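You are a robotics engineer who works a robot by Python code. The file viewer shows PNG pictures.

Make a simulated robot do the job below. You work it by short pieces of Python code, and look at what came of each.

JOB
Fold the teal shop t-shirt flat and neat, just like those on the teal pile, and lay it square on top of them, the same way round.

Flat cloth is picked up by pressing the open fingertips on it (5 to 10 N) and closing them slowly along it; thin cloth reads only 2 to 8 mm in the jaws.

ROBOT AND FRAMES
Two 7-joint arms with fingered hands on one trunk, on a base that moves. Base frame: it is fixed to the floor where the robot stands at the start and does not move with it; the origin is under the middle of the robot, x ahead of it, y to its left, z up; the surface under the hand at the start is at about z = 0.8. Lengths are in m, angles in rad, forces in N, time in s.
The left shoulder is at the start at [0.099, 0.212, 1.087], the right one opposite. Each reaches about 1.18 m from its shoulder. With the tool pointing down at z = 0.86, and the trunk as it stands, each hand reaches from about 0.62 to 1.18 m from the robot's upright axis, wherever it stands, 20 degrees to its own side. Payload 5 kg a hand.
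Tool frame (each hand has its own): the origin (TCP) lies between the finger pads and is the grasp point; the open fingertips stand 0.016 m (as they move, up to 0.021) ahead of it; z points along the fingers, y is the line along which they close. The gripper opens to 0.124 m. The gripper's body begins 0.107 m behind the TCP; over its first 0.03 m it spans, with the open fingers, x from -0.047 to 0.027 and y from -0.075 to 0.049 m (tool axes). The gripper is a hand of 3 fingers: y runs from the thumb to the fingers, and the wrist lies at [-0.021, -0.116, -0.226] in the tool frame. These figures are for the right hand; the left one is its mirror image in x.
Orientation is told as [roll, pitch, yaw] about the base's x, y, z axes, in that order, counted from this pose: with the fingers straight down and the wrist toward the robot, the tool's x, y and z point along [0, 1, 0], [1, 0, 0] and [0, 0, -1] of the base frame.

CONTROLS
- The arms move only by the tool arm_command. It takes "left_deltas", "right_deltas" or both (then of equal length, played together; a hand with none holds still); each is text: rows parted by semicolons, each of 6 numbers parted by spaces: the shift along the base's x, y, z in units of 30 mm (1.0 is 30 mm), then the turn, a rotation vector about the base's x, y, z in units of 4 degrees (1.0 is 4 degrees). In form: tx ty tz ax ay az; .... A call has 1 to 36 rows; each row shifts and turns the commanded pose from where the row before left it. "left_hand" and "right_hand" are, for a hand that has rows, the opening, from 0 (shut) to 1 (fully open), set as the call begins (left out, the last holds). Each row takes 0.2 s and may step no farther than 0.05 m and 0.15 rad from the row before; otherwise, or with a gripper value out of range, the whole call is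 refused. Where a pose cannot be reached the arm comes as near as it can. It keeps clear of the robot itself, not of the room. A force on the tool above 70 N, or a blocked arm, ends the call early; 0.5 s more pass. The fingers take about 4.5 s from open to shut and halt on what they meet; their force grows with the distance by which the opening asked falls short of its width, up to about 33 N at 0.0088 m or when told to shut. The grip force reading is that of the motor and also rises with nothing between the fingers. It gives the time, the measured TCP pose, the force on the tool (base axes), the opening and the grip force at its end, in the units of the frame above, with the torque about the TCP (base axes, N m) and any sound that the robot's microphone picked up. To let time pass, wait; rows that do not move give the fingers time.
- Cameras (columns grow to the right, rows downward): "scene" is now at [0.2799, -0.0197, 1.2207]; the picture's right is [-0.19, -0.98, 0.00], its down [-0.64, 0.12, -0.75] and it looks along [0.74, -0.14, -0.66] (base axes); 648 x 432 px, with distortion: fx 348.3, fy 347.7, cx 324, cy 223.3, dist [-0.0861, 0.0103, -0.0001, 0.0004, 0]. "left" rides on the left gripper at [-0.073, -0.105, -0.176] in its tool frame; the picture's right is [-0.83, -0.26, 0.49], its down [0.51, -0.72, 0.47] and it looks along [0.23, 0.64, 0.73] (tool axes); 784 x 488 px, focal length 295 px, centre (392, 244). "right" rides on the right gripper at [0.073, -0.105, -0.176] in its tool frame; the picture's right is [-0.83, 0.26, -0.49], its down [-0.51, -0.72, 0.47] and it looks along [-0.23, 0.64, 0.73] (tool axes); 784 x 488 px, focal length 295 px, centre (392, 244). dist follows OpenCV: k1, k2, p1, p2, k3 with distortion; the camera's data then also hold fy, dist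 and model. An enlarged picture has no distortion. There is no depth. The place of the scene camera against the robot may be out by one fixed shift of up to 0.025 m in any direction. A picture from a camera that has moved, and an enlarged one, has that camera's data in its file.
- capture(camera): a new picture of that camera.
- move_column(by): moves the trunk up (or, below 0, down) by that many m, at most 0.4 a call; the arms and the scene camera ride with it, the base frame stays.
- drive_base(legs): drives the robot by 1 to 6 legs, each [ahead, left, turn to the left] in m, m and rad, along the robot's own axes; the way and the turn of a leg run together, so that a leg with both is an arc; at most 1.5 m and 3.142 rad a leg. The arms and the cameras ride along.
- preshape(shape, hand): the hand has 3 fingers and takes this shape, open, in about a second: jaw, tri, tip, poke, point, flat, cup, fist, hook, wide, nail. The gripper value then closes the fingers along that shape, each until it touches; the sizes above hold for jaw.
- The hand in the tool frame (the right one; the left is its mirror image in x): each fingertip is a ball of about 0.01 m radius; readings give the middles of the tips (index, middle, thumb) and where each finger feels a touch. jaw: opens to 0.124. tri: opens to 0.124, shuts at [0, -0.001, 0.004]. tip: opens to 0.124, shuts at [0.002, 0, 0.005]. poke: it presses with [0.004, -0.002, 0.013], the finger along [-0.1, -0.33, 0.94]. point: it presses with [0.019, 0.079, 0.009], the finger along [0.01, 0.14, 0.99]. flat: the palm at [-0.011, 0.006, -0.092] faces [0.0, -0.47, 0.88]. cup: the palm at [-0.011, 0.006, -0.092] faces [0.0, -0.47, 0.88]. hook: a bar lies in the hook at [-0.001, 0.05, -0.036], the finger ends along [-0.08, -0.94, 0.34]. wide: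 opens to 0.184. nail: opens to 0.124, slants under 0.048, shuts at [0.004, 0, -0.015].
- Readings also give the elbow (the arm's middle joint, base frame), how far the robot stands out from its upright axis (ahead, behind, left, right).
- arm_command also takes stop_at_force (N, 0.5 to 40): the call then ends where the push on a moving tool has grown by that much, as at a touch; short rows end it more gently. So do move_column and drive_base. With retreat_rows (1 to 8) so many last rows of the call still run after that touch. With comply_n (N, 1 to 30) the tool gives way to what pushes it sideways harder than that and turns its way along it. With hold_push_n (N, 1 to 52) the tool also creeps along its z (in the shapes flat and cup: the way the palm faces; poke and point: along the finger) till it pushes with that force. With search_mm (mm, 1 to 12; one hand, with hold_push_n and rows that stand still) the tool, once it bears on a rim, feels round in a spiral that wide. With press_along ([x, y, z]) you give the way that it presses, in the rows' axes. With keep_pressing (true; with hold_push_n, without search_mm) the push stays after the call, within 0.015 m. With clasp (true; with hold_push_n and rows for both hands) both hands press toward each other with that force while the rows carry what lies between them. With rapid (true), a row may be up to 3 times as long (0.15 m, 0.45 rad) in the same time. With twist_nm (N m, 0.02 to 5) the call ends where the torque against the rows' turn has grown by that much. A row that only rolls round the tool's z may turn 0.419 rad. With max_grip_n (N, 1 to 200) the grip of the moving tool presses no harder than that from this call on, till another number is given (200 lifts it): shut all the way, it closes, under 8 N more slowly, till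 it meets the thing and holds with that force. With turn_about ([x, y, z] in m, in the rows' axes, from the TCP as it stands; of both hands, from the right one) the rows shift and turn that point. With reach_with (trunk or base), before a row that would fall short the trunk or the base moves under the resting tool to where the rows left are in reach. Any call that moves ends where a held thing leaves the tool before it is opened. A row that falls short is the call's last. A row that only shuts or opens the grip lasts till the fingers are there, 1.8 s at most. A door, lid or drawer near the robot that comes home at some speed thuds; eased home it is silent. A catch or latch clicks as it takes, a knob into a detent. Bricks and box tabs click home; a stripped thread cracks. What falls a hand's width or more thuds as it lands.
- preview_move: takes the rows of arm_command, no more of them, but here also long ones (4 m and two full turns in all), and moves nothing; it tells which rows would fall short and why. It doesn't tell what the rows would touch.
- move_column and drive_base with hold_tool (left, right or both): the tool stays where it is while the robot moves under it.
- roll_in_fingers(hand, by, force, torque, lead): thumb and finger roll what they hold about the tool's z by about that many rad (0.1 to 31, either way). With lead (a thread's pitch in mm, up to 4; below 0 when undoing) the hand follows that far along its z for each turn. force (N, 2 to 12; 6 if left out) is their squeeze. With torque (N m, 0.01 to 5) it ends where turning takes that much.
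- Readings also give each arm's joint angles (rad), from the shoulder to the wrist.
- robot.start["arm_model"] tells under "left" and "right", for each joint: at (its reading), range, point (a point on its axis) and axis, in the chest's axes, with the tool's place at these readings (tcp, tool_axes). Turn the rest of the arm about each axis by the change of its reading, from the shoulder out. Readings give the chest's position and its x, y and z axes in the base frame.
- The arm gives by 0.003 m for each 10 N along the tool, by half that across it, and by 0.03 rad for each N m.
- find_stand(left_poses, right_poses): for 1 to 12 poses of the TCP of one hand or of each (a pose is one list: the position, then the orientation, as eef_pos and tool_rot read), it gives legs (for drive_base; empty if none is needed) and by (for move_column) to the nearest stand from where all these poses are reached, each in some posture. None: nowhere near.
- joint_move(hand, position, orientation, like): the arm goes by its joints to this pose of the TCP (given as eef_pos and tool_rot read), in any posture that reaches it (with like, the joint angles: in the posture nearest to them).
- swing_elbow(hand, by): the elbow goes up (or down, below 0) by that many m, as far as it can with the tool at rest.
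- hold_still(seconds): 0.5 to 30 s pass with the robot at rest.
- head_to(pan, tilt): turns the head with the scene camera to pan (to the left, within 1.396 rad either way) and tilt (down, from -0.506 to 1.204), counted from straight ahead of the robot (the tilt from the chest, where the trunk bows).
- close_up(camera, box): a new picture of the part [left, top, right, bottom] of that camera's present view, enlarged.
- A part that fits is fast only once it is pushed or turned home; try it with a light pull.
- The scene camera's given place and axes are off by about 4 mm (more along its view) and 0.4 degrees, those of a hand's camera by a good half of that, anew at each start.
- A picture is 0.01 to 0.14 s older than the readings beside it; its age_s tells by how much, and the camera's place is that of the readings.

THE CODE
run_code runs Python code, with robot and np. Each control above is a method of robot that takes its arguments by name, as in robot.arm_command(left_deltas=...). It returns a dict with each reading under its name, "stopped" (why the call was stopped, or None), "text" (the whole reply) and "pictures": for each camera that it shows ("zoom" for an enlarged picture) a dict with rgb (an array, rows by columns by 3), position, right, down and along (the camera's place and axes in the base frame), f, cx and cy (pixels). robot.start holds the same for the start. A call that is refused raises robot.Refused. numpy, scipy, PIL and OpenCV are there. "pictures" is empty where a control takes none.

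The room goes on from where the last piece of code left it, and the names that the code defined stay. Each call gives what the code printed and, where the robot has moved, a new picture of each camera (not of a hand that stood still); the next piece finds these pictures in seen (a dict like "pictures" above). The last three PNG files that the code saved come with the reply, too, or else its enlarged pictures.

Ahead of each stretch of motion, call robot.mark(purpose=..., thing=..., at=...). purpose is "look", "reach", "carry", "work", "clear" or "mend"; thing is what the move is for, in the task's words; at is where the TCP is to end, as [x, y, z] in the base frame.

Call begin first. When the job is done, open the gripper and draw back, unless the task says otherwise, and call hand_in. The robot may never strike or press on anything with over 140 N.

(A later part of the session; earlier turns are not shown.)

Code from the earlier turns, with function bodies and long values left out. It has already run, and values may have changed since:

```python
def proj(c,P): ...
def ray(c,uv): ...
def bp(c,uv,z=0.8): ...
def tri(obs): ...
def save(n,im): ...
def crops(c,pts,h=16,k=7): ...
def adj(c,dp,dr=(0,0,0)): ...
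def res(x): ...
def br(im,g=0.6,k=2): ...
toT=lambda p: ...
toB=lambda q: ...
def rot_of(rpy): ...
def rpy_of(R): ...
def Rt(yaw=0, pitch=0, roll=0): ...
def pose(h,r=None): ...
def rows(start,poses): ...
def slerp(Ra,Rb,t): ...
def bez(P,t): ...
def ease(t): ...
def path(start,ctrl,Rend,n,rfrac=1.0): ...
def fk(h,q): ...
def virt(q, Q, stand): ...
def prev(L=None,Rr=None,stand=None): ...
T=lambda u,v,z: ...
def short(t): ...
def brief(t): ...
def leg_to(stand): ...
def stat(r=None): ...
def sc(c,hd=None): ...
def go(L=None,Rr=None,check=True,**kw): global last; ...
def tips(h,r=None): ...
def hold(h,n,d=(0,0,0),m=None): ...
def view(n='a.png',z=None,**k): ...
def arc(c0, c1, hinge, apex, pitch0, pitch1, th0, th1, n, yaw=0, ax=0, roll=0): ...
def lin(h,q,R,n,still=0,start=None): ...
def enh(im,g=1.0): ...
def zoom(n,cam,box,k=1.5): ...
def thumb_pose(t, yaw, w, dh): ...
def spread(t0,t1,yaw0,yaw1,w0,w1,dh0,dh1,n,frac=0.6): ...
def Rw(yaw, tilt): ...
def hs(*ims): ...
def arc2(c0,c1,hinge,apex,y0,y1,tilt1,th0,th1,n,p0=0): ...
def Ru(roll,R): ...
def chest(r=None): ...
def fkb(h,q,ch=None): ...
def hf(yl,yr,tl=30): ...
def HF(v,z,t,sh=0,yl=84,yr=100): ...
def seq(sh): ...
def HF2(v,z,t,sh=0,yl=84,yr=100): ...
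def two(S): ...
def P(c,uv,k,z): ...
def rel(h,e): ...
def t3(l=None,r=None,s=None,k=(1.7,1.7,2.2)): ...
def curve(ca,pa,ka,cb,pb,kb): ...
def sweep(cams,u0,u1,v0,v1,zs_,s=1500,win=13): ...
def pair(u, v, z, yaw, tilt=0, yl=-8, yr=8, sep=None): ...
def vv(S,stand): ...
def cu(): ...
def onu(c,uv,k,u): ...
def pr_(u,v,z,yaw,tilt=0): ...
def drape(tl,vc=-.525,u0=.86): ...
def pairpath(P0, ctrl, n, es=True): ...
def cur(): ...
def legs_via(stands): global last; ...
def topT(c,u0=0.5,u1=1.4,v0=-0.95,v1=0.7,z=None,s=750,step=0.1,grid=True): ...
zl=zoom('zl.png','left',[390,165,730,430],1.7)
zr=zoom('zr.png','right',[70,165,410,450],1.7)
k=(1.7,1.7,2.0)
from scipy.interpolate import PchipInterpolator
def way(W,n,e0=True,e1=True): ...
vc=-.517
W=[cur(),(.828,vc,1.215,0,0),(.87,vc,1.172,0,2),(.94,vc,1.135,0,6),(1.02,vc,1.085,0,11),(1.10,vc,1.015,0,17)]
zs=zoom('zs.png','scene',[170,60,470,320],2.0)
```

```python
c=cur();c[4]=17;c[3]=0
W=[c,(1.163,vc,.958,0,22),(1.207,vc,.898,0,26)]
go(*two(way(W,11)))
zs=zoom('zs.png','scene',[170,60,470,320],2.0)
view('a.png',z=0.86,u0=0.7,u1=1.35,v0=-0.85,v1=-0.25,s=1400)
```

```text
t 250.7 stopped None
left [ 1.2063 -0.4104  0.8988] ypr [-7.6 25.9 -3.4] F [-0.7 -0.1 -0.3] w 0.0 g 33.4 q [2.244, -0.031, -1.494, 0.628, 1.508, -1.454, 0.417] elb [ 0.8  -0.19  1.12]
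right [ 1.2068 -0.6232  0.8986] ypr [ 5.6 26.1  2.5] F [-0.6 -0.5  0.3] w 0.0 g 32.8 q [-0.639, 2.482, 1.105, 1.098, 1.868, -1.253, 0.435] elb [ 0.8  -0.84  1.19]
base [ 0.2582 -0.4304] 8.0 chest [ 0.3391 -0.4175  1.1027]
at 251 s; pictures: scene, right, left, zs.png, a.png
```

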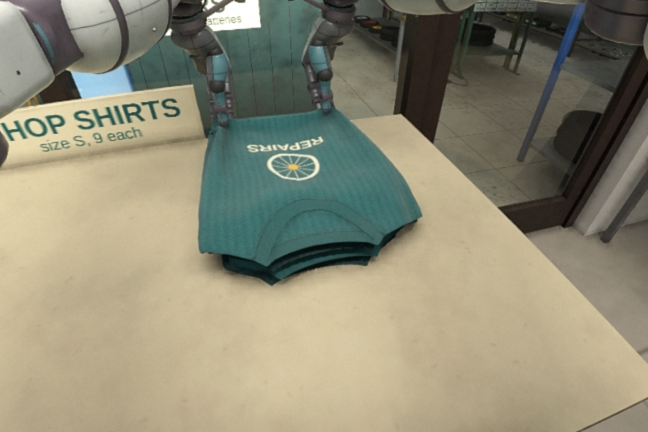

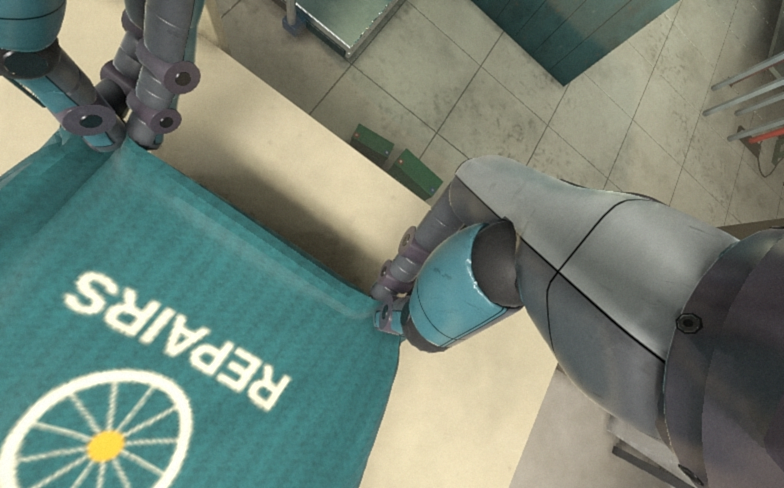

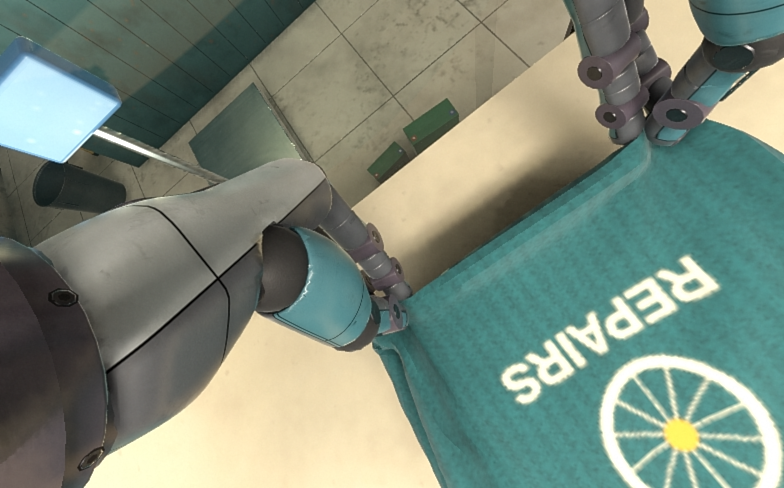

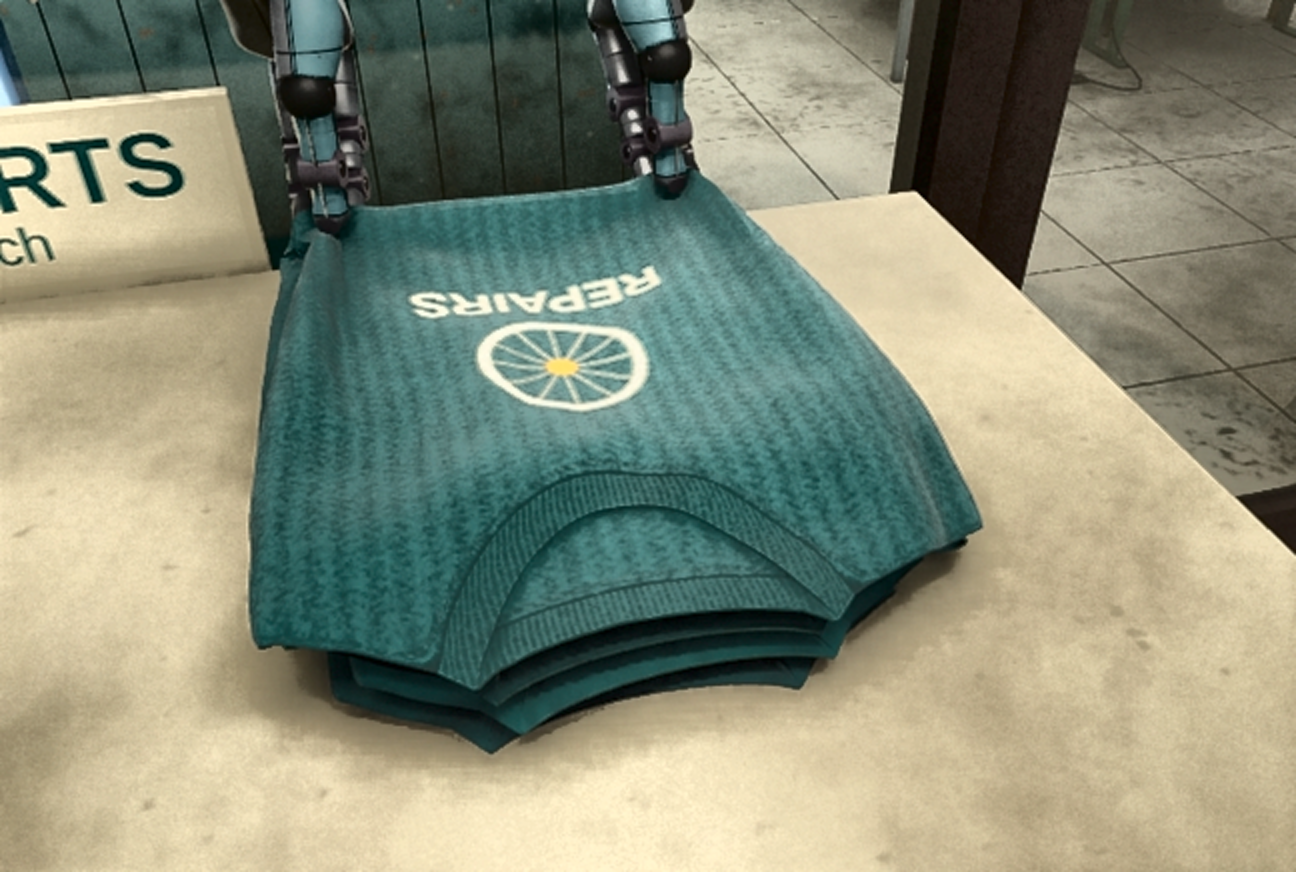

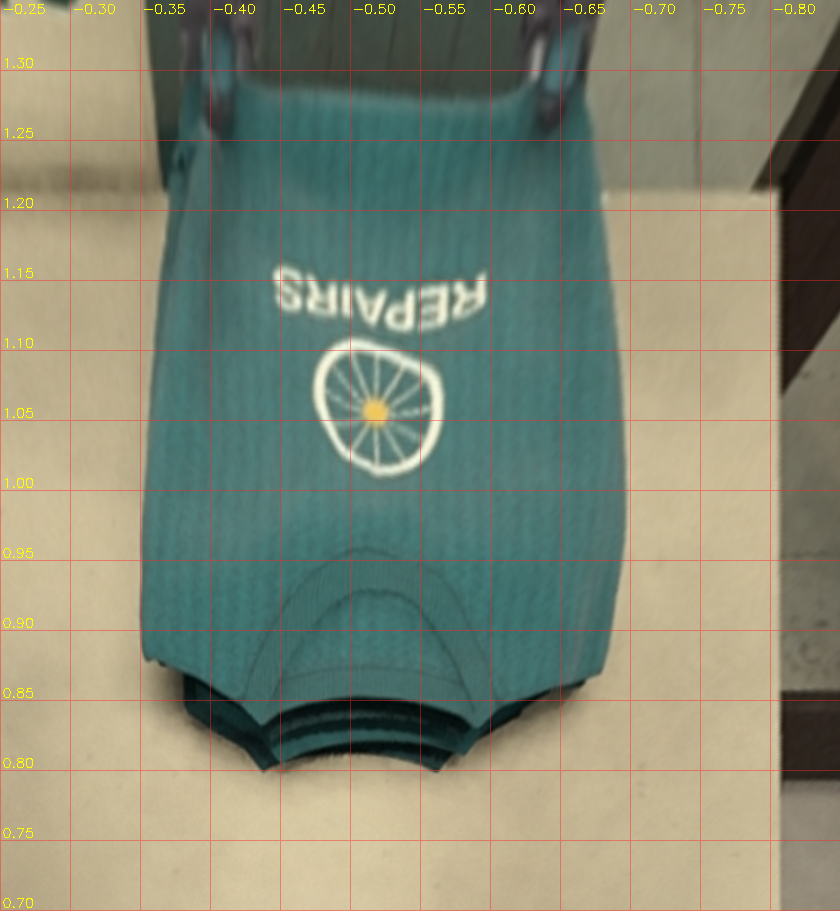

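```python
zl0=robot.close_up(camera='left',box=[440,200,720,420])['pictures']['zoom'];zr0=robot.close_up(camera='right',box=[80,210,380,430])['pictures']['zoom']
rawl=robot.capture(camera='left')['pictures']['left'];rawr=robot.capture(camera='right')['pictures']['right']
cL,cR=pose('left')[0],pose('right')[0];mid=(cL+cR)/2;ey=(cL-cR)/np.linalg.norm(cL-cR);ez=(pose('left')[1][:,2]+pose('right')[1][:,2]);ez/=np.linalg.norm(ez);ex=np.cross(ez,ey)
def at_depth(c,uv,k,d):
    r=ray(c,np.array(uv)/k)[0];o=c['position']-mid;p=o+r*(d-o@ez)/(r@ez);return np.round([p@ex,p@ey],3)
print('first hang: left corner',[at_depth(zl0,p,1.5,.342) for p in((320,670),(270,660))],[at_depth(zr0,p,1.5,.342) for p in((240,372),(218,350))])
print('first hang: right corner',[at_depth(zl0,p,1.5,.342) for p in((870,340),(895,290))],[at_depth(zr0,p,1.5,.342) for p in((790,661),(810,661))])
print('later: left',at_depth(rawl,(496,418),1,.342),at_depth(rawr,(100,318),1,.342),'right',at_depth(rawl,(710,315),1,.342),at_depth(rawr,(295,441),1,.342))
z1=zoom('z1.png','scene',[185,190,305,295],1.8)
z2=zoom('z2.png','scene',[335,180,440,285],1.8)
z3=zoom('z3.png','left',[340,280,520,488],1.6)
```

```text
first hang: left corner [array([-0.03 ,  0.127]), array([-0.017,  0.145])] [array([-0.039,  0.117]), array([-0.036,  0.129])]
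first hang: right corner [array([-0.03 , -0.141]), array([-0.02 , -0.163])] [array([-0.036, -0.139]), array([-0.033, -0.147])]
later: left [-0.046  0.144] [-0.049  0.142] right [-0.068 -0.164] [-0.069 -0.167]
at 251 s; pictures: z1.png, z2.png, z3.png
```

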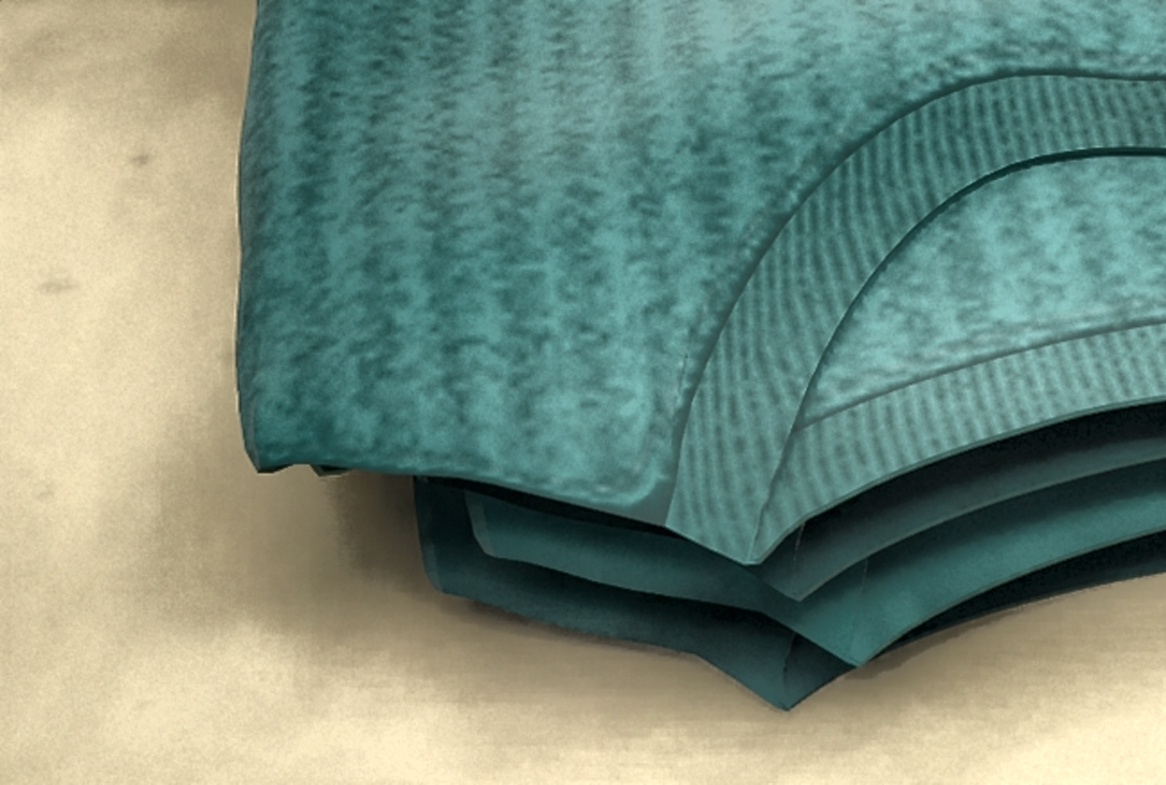

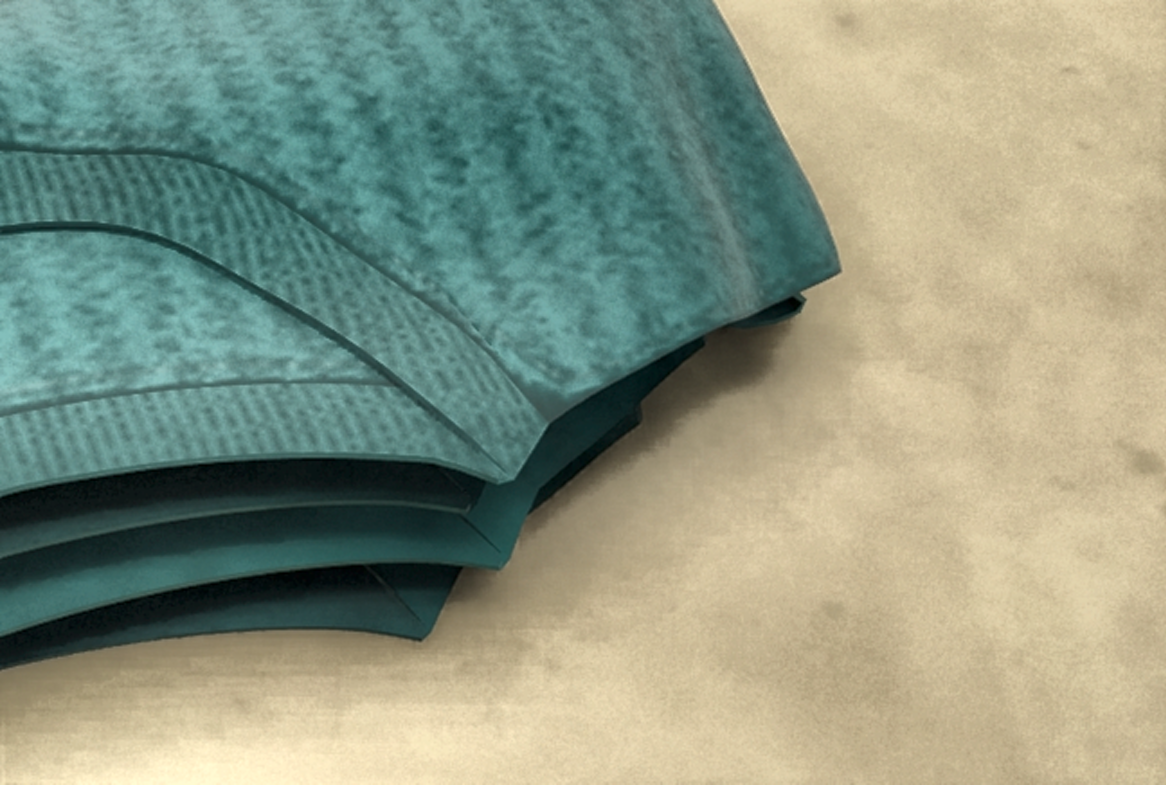

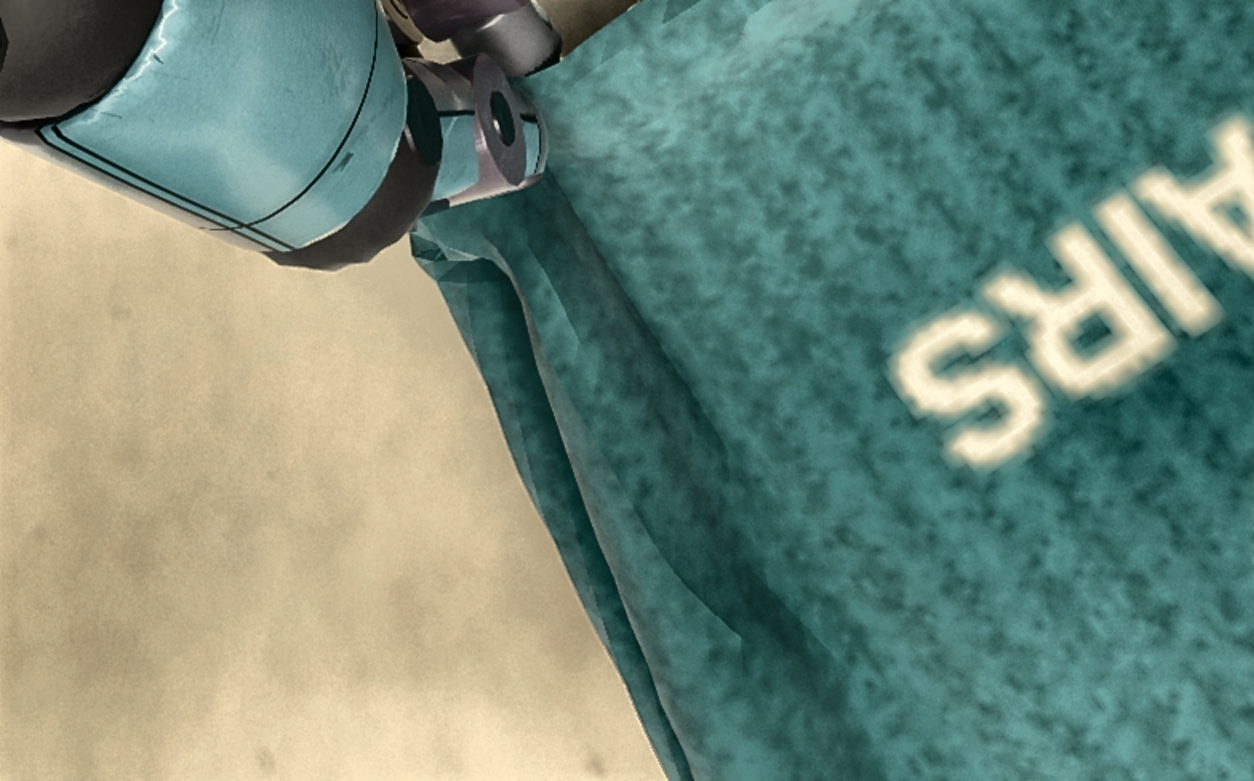

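```python
VC=-.10
up=[pr_(1.21,vc,1.0,0,18),pr_(1.22,vc,1.15,0,8),pr_(1.22,vc,1.262,0,0)]
print('lift',brief(prev(*two(up))))
lay=[pr_(1.24,VC,1.22,0,0),pr_(1.22,VC,1.17,0,0),pr_(1.05,VC,1.08,0,-5),pr_(.90,VC,.93,0,-10),pr_(.825,VC,.835,0,-12),pr_(.81,VC,.90,0,-5),
     pair(1.13,VC,.90,0,0,sep=.28,yl=0,yr=0),pair(1.13,VC,.82,0,0,sep=.28,yl=0,yr=0),pair(1.0,VC,1.02,0,-10,sep=.28,yl=0,yr=0)]
for st in((.14,-.01,8),(.17,-.01,8),(.14,-.05,4),(.14,-.10,0),(.11,-.01,8)):
    print(st,brief(prev(*two(up+vv(lay,st)))))
```

```text
lift OK
(0.14, -0.01, 8) l:row 4, 5 (row 4: the arm is stretched; short by 0.104 m and 0.0 rad; another posture  | r:row 4, 5 (row 4: joint 2 at its end (1 is at the shoulder); short by 0.086 m and 0.0 
(0.17, -0.01, 8) l:row 4, 5 (row 4: the arm is stretched; short by 0.073 m and 0.0 rad; another posture  | r:row 4, 5 (row 4: joint 2 at its end (1 is at the shoulder); short by 0.056 m and 0.0 
(0.14, -0.05, 4) l:row 4, 5 (row 4: the arm is stretched; short by 0.112 m and 0.052 rad; another postur | r:row 4, 5, 6 (row 4: joint 2 at its end (1 is at the shoulder); short by 0.142 m and 0
(0.14, -0.1, 0) l:row 4, 5 (row 4: the arm is stretched; short by 0.117 m and 0.07 rad; another posture | r:row 4, 5, 6, 10, 11 (row 4: joint 2 at its end (1 is at the shoulder); short by 0.229
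(0.11, -0.01, 8) l:row 4, 5, 6 (row 4: the arm is stretched; short by 0.135 m and 0.0 rad; another postu | r:row 4, 5, 6 (row 4: joint 2 at its end (1 is at the shoulder); short by 0.119 m and 0
at 251 s; pictures: scene
```

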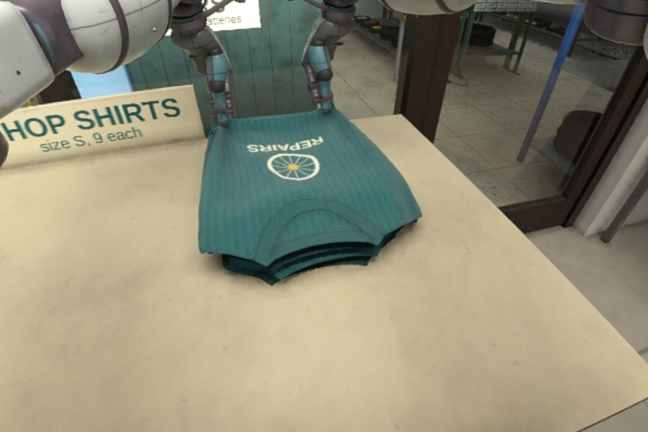

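```python
for st in((.26,-.01,8),(.24,-.01,8),(.24,.02,12)):
    lay=[pr_(1.225,VC,1.22,0,0),pr_(1.21,VC,1.17,0,0),pr_(1.05,VC,1.08,0,0),pr_(.90,VC,.93,0,0),pr_(.825,VC,.835,0,0),pr_(.81,VC,.90,0,0),
     pair(1.13,VC,.90,0,0,sep=.28,yl=0,yr=0),pair(1.13,VC,.82,0,0,sep=.28,yl=0,yr=0),pair(1.0,VC,1.02,0,-10,sep=.28,yl=0,yr=0)]
    print(st,brief(prev(*two(up+vv(lay,st)))))
st=(.25,-.01,8)
for d in(.50,.53,.56,.60):
  for tl in(0,-15):
    print(d,tl,brief(prev(*two(up+vv([pr_(1.05,VC,1.08,0,0),pair(.25+d,VC,.835,0,tl,sep=.28,yl=0,yr=0)],st)))))
for d in(1.0,1.05,1.1):
    print(d,brief(prev(*two(up+vv([pr_(1.05,VC,1.08,0,0),pair(.25+d,VC,.82,0,0,sep=.24,yl=0,yr=0)],st)))))
```

```text
(0.26, -0.01, 8) r:row 8, 9 (row 8: joint 4 at its end (1 is at the shoulder); short by 0.045 m and 0.0 
(0.24, -0.01, 8) r:row 8, 9 (row 8: joint 4 at its end (1 is at the shoulder); short by 0.011 m and 0.0 
(0.24, 0.02, 12) r:row 8, 9 (row 8: joint 4 at its end (1 is at the shoulder); short by 0.022 m and 0.0 
0.5 0 r:row 5 (row 5: joint 4 at its end (1 is at the shoulder); short by 0.117 m and 0.017 r
0.5 -15 l:row 5 (row 5: joint 4 at its end (1 is at the shoulder); short by 0.06 m and 0.052 ra | r:row 5 (row 5: joint 4 at its end (1 is at the shoulder); short by 0.159 m and 0.122 r
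0.53 0 r:row 5 (row 5: joint 4 at its end (1 is at the shoulder); short by 0.084 m and 0.035 r
0.53 -15 l:row 5 (row 5: joint 4 at its end (1 is at the shoulder); short by 0.024 m and 0.017 r | r:row 5 (row 5: joint 4 at its end (1 is at the shoulder); short by 0.132 m and 0.105 r
0.56 0 r:row 5 (row 5: joint 4 at its end (1 is at the shoulder); short by 0.047 m and 0.017 r
0.56 -15 r:row 5 (row 5: joint 4 at its end (1 is at the shoulder); short by 0.103 m and 0.087 r
0.6 0 OK
0.6 -15 r:row 5 (row 5: joint 4 at its end (1 is at the shoulder); short by 0.058 m and 0.052 r
1.0 OK
1.05 OK
1.1 l:row 5 (row 5: the arm is stretched; short by 0.016 m and 0.0 rad; the last pose is in
at 251 s; pictures: scene
```

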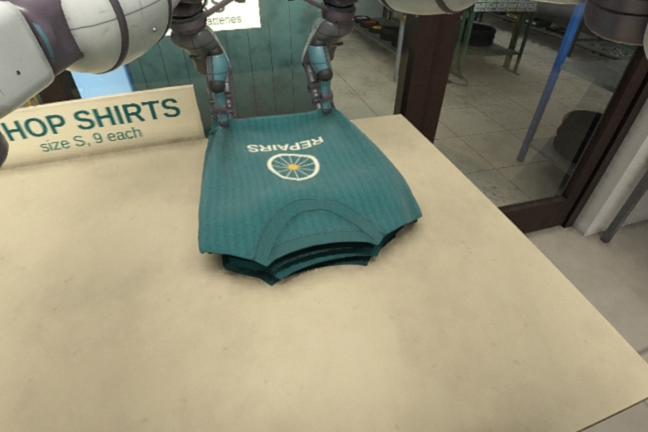

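```python
st=(.215,-.01,8)
up=[pr_(1.215,vc,1.0,0,16),pr_(1.235,vc,1.15,0,0),pr_(1.25,vc,1.265,0,-12)]
lay=[pr_(1.245,VC,1.20,0,-14),pr_(1.22,VC,1.16,0,-14),pr_(1.05,VC,1.08,0,-10),pr_(.90,VC,.93,0,-4),pr_(.825,VC,.835,0,0),pr_(.82,VC,.90,0,0)]
b=brief(prev(*two(up+vv(lay,st))));print(b)
assert b=='OK'
c=cur();c[3]=0;c[4]=26
robot.mark(purpose='mend',thing='spread side folds of the teal t-shirt',at=[float(x) for x in T(.825,VC+.106,.835)])
go(*two(way([c,(1.205,vc,1.0,0,16),(1.225,vc,1.15,0,0),(1.25,vc,1.265,0,-12)],20)))
zs=zoom('zs.png','scene',[170,0,470,320],2.0)
```

```text
OK
t 255.3 stopped None
left [ 1.2509 -0.4111  1.265 ] ypr [ -7.2 -11.8   1.4] F [-0.6  0.2 -1.2] w 0.0 g 32.6 q [2.615, 0.073, -1.447, 0.833, 1.332, -1.232, 0.545] elb [ 0.76 -0.15  1.29]
right [ 1.2501 -0.6235  1.265 ] ypr [  5.1 -12.   -1.2] F [-0.2 -0.2 -1. ] w 0.0 g 33.0 q [-0.244, 2.435, 1.185, 1.206, 1.581, -1.101, 0.552] elb [ 0.73 -0.87  1.33]
base [ 0.2582 -0.4304] 8.0 chest [ 0.3393 -0.4174  1.1026]
at 256 s; pictures: scene, right, left, zs.png
```

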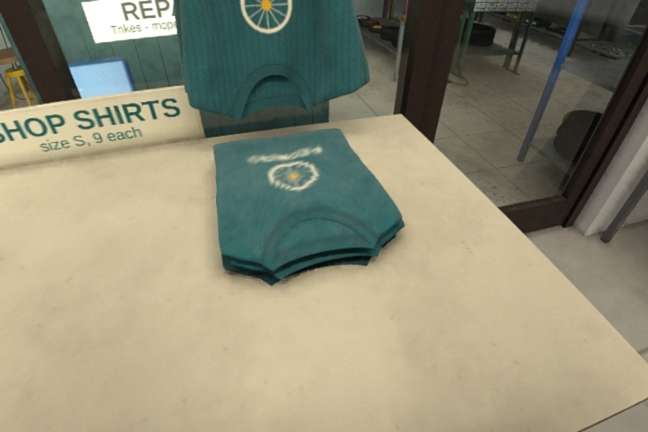

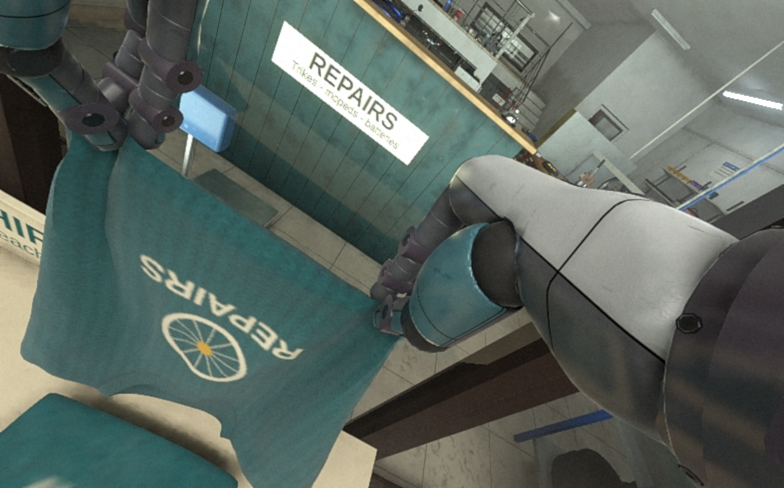

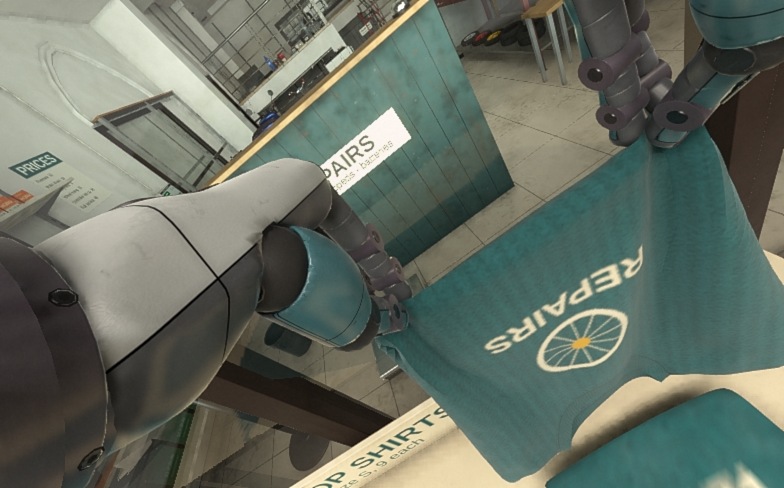

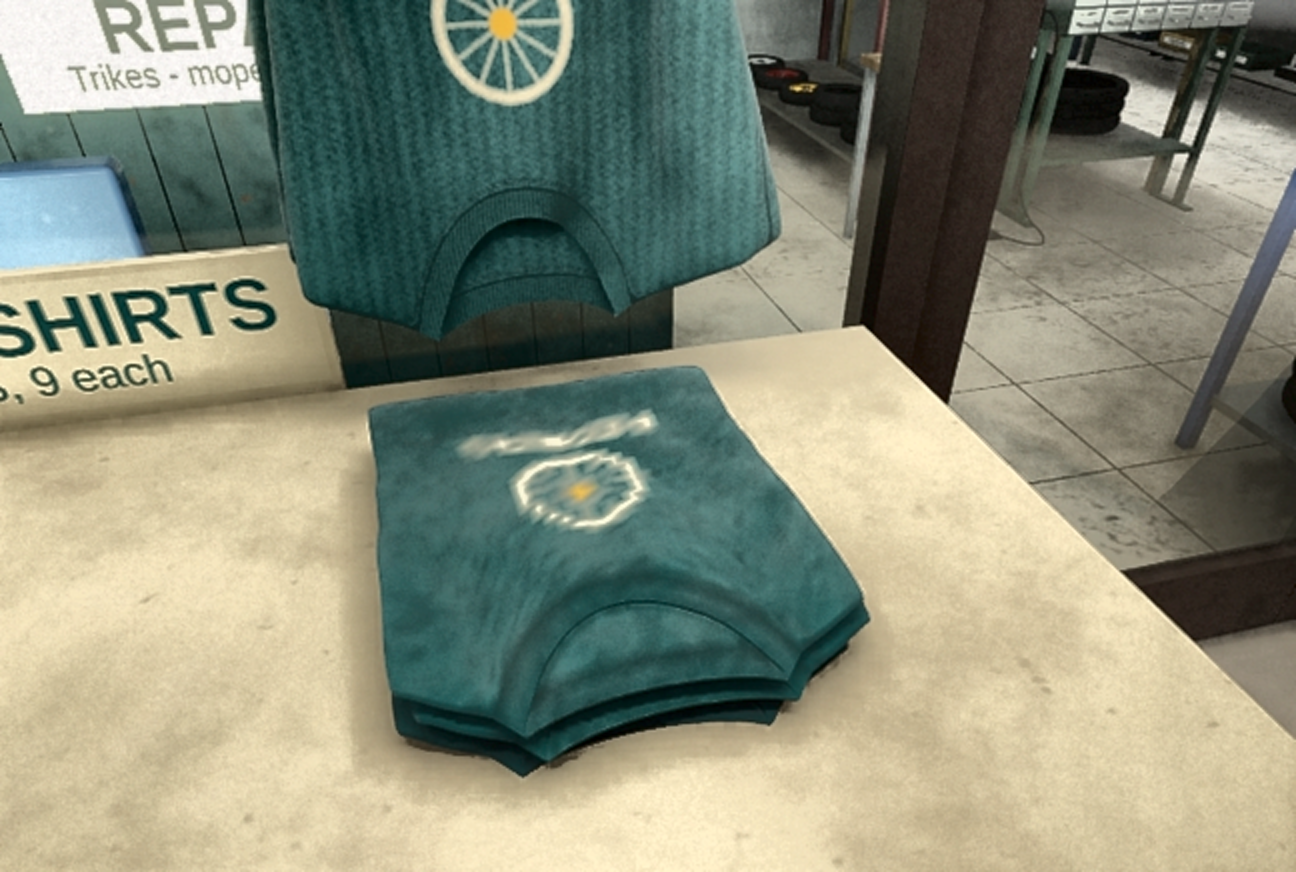

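```python
pile_cam=sc(robot.capture(camera='scene')['pictures']['scene']);pile_zs=zs
last=robot.drive_base(legs=[leg_to(st)]);stat();c=cur();print(c)
c[4]=-12
W=[c,(1.243,VC,1.205,0,-14),(1.215,VC,1.165,0,-14),(1.13,VC,1.125,0,-12),(1.04,VC,1.065,0,-9),(.95,VC,.98,0,-6),(.875,VC,.895,0,-3),(.828,VC,.84,0,0)]
S=way(W,28);print(brief(prev(*two(S))))
zs=zoom('zs.png','scene',[170,0,470,320],2.0)
```

```text
t 261.6 stopped None
left [1.2081 0.0043 1.2638] ypr [ -7.4 -11.8   1.5] F [-0.3 -0.2 -1.4] w 0.0 g 33.3 q [2.615, 0.073, -1.449, 0.836, 1.33, -1.232, 0.548] elb [0.72 0.27 1.29]
right [ 1.2071 -0.2076  1.2642] ypr [  4.9 -12.   -1.1] F [-0.  -0.2 -0.7] w 0.0 g 32.9 q [-0.244, 2.433, 1.185, 1.206, 1.58, -1.101, 0.553] elb [ 0.68 -0.45  1.33]
base [ 0.2134 -0.0063] 8.0 chest [0.2967 0.0011 1.1025]
[np.float64(1.2075859371396556), np.float64(-0.10166722393445911), np.float64(1.264), np.float64(-0.26290302637056584), 0]
OK
at 262 s; pictures: scene, right, left, zs.png
```

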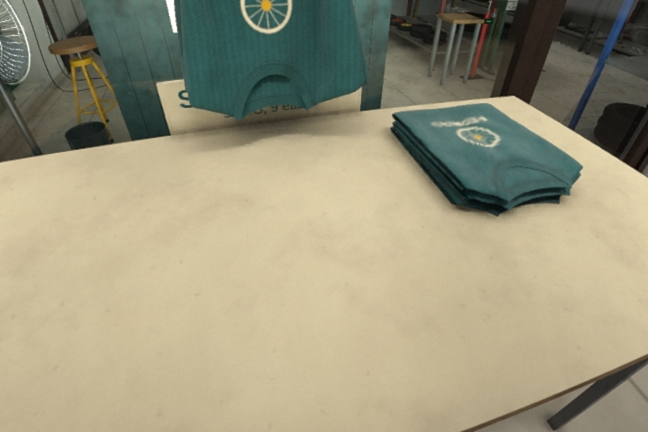

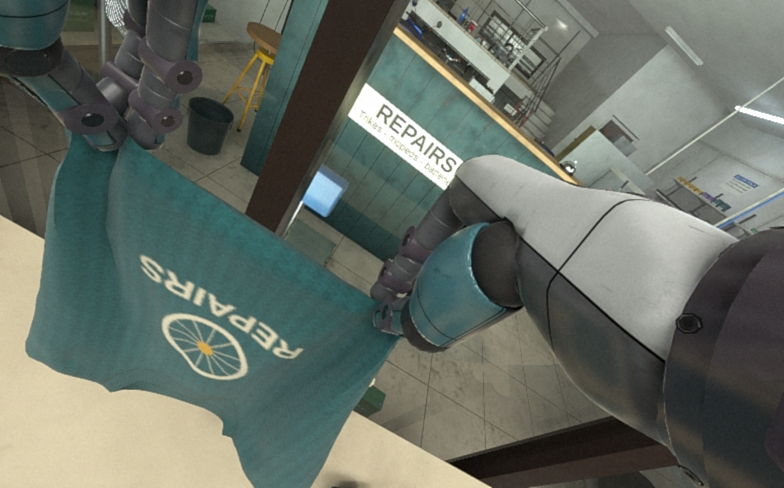

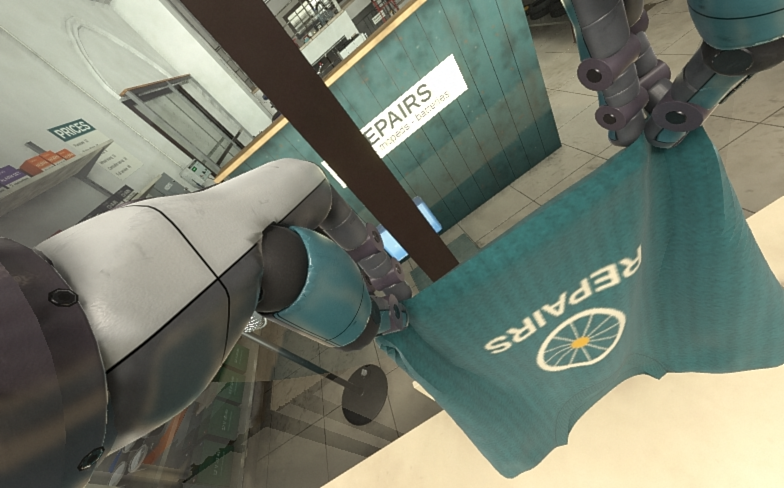

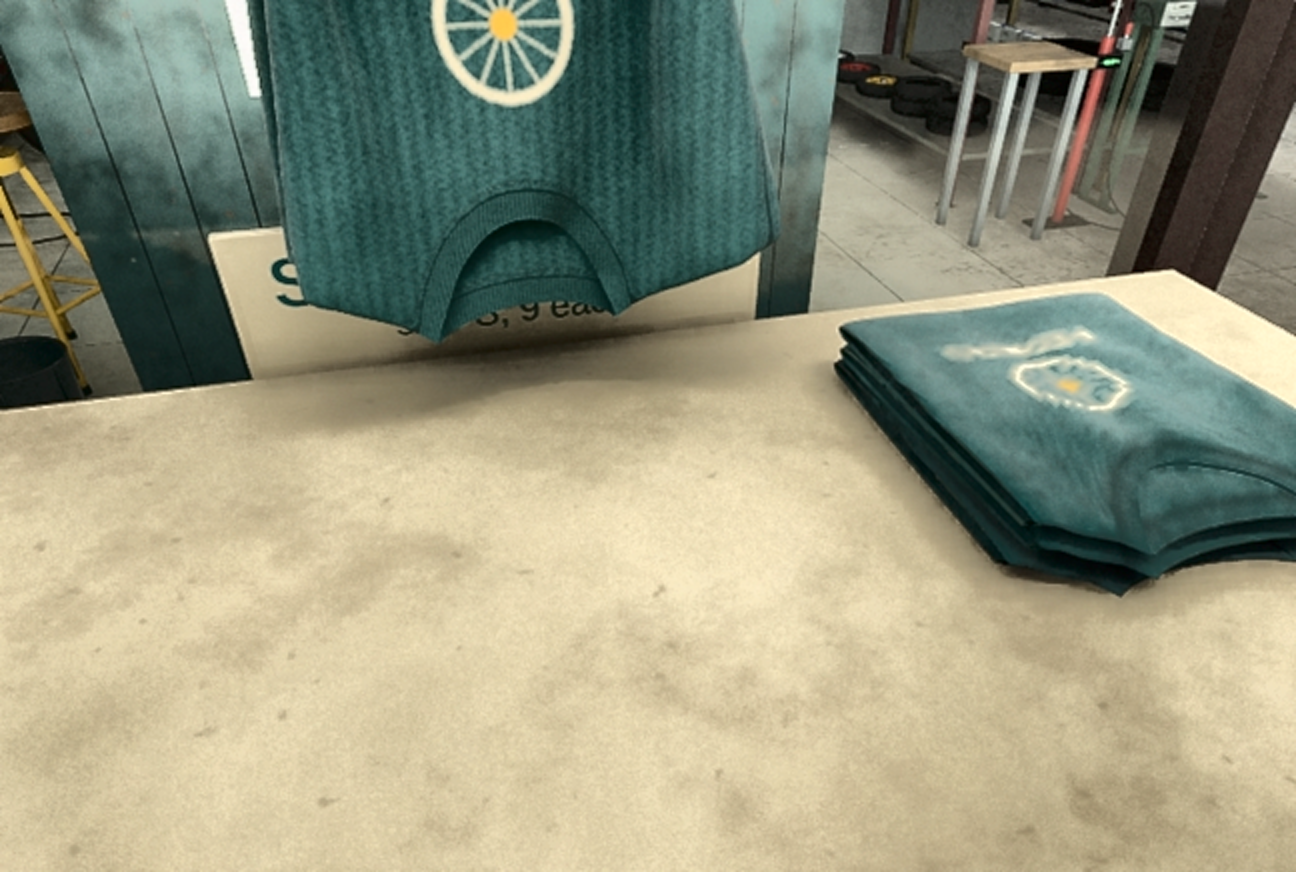

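```python
W=[c,(1.243,VC,1.205,0,-14),(1.20,VC,1.177,0,-14),(1.12,VC,1.145,0,-12),(1.03,VC,1.085,0,-9),(.94,VC,.99,0,-6),(.865,VC,.895,0,-3),(.818,VC,.84,0,0)]
S=way(W,28)
go(*two(S))
zs=zoom('zs.png','scene',[130,90,440,330],2.0)
view('a.png',z=0.81,u0=0.55,u1=1.35,v0=-0.40,v1=0.2,s=1200)
```

```text
t 270.2 stopped None
left [0.8178 0.0058 0.8402] ypr [-6.9  0.   0.1] F [-0.4  0.3 -0.7] w 0.0 g 33.3 q [2.288, 0.522, -1.728, 2.264, 0.906, -1.407, 1.578] elb [0.68 0.48 1.13]
right [ 0.8175 -0.2063  0.8393] ypr [ 5.2 -0.3  0.1] F [0.3 0.1 0.2] w 0.0 g 32.6 q [-0.354, 1.824, 0.846, 2.489, 0.888, -1.168, 1.37] elb [ 0.54 -0.64  1.15]
base [ 0.2133 -0.0061] 8.0 chest [0.2958 0.0018 1.1042]
at 270 s; pictures: scene, right, left, zs.png, a.png
```

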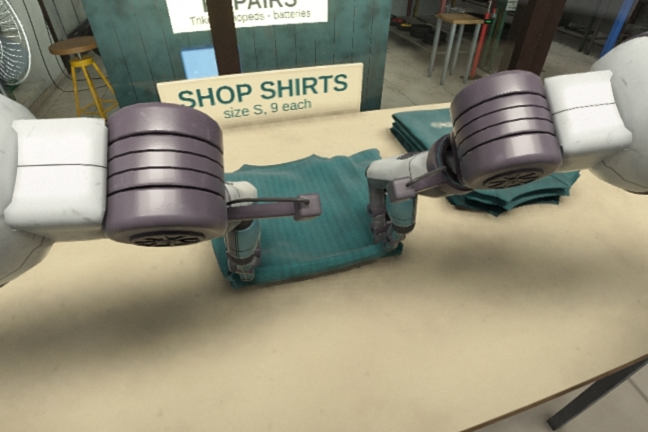

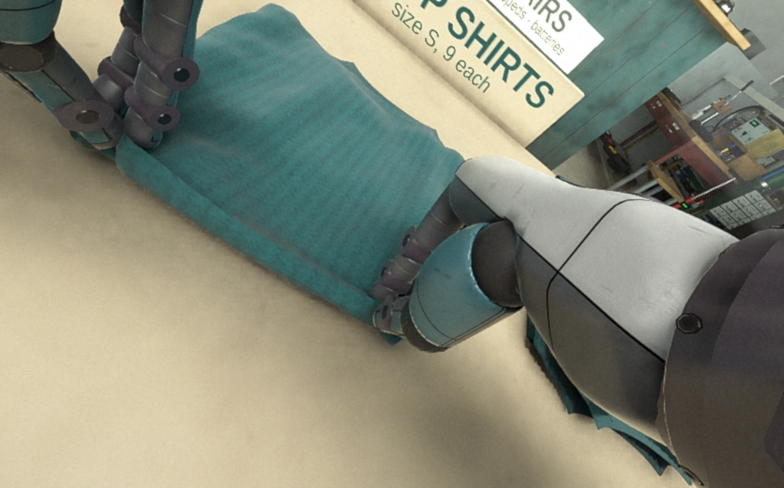

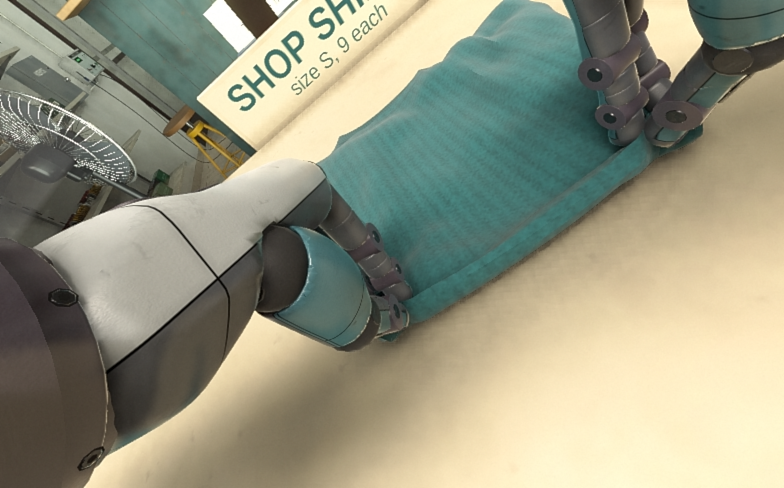

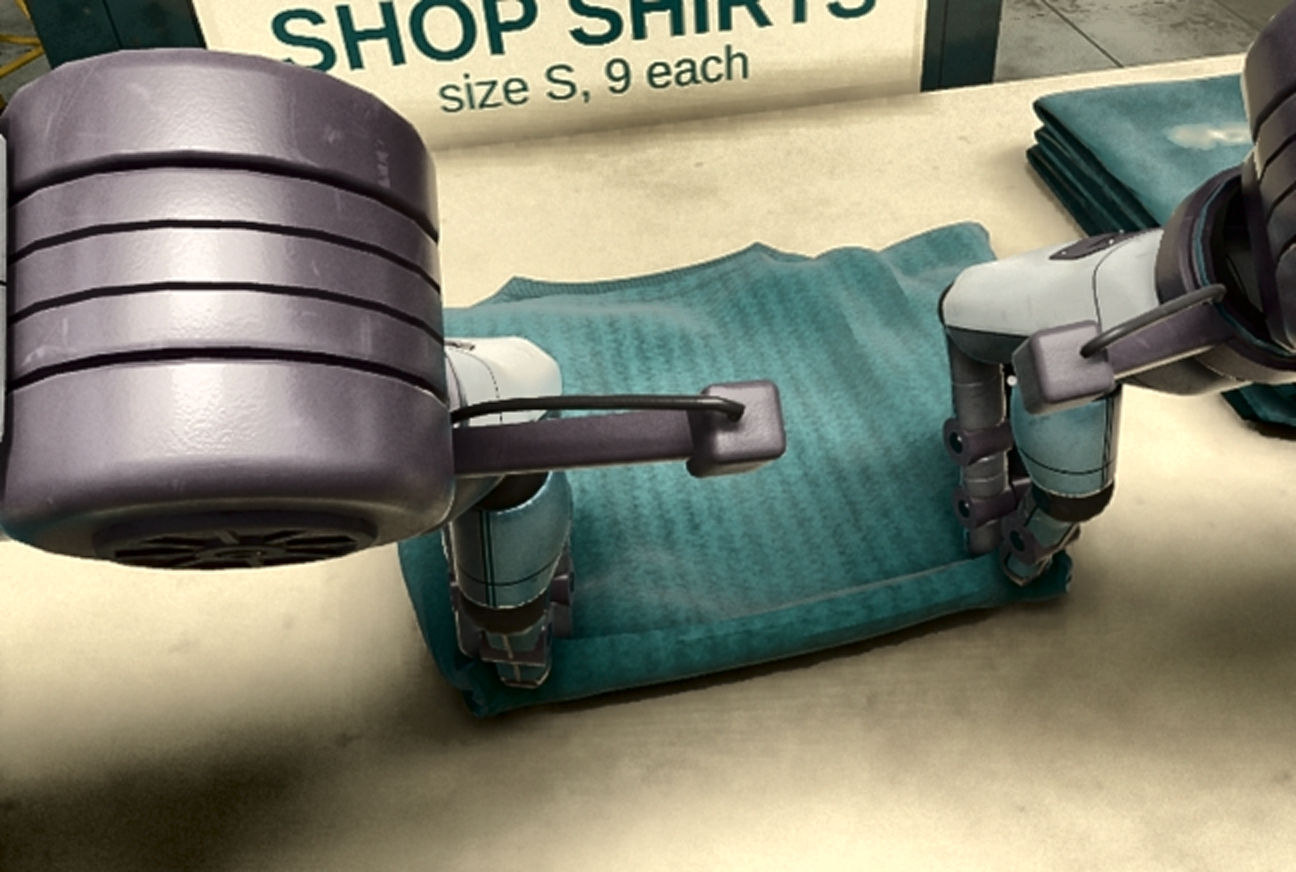

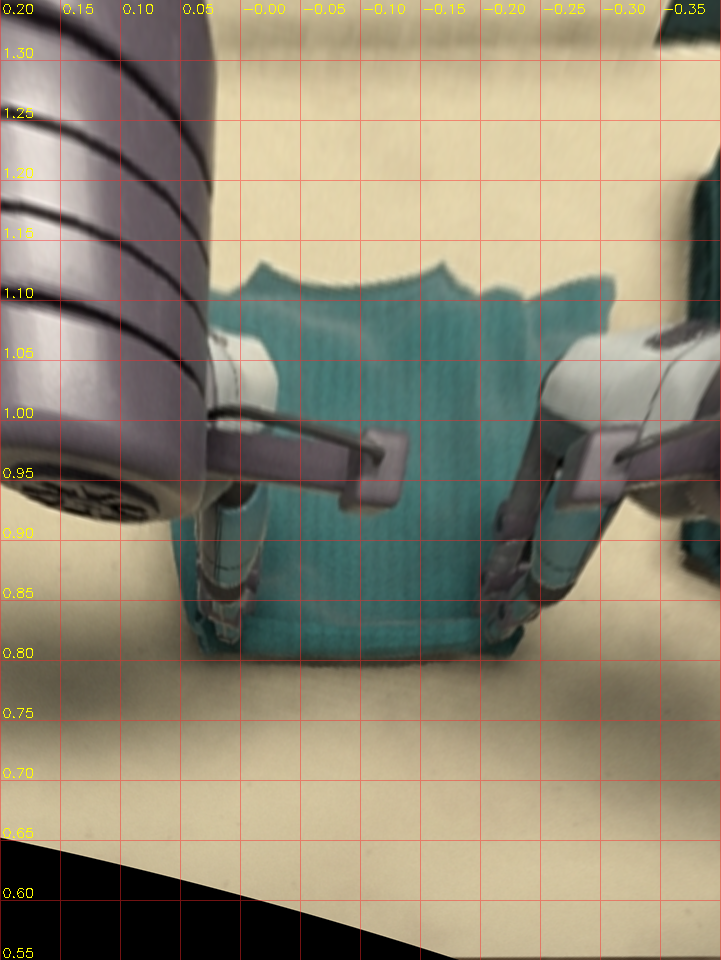

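```python
def both(u,dv,z,tl=0,vc=None,yl=0,yr=0):
    return pair(u,VC if vc is None else vc,z,0,tl,yl=yl,yr=yr,sep=2*dv)
def relgo(e,c1,n=12,d=(0,0,.012),m=4):
    out=[]
    for h,ee,cc in zip(('left','right'),e,c1):
        a=hold(h,m,d=d);out.append(a+path(a[-1],[a[-1][0]+toB((0,0,.06)),cc[0],ee[0]],ee[1],n))
    return out
L,Rr=relgo(both(1.06,.145,.92),both(.98,.135,.95))
go(L,Rr,left_hand=.04/.124,right_hand=.04/.124)
zs=zoom('zs.png','scene',[150,110,440,320],2.0)
view('a.png',z=0.81,u0=0.7,u1=1.3,v0=-0.40,v1=0.2,s=1400)
```

```text
t 273.8 stopped None
left [1.0597 0.0451 0.92  ] ypr [-0.3  0.  -0.1] F [-0.3  0.2 -0.2] w 0.0406 g 0.1 q [2.337, 0.426, -1.644, 1.646, 1.108, -1.255, 1.175] elb [0.7  0.44 1.15]
right [ 1.0603 -0.2452  0.9215] ypr [-0.3  0.4 -0.2] F [-0.3 -0.1  0.4] w 0.042 g 0.1 q [-0.368, 2.103, 0.946, 1.854, 1.253, -1.009, 1.058] elb [ 0.63 -0.57  1.22]
base [ 0.2134 -0.0061] 8.0 chest [0.2959 0.0019 1.1035]
at 274 s; pictures: scene, right, left, zs.png, a.png
```

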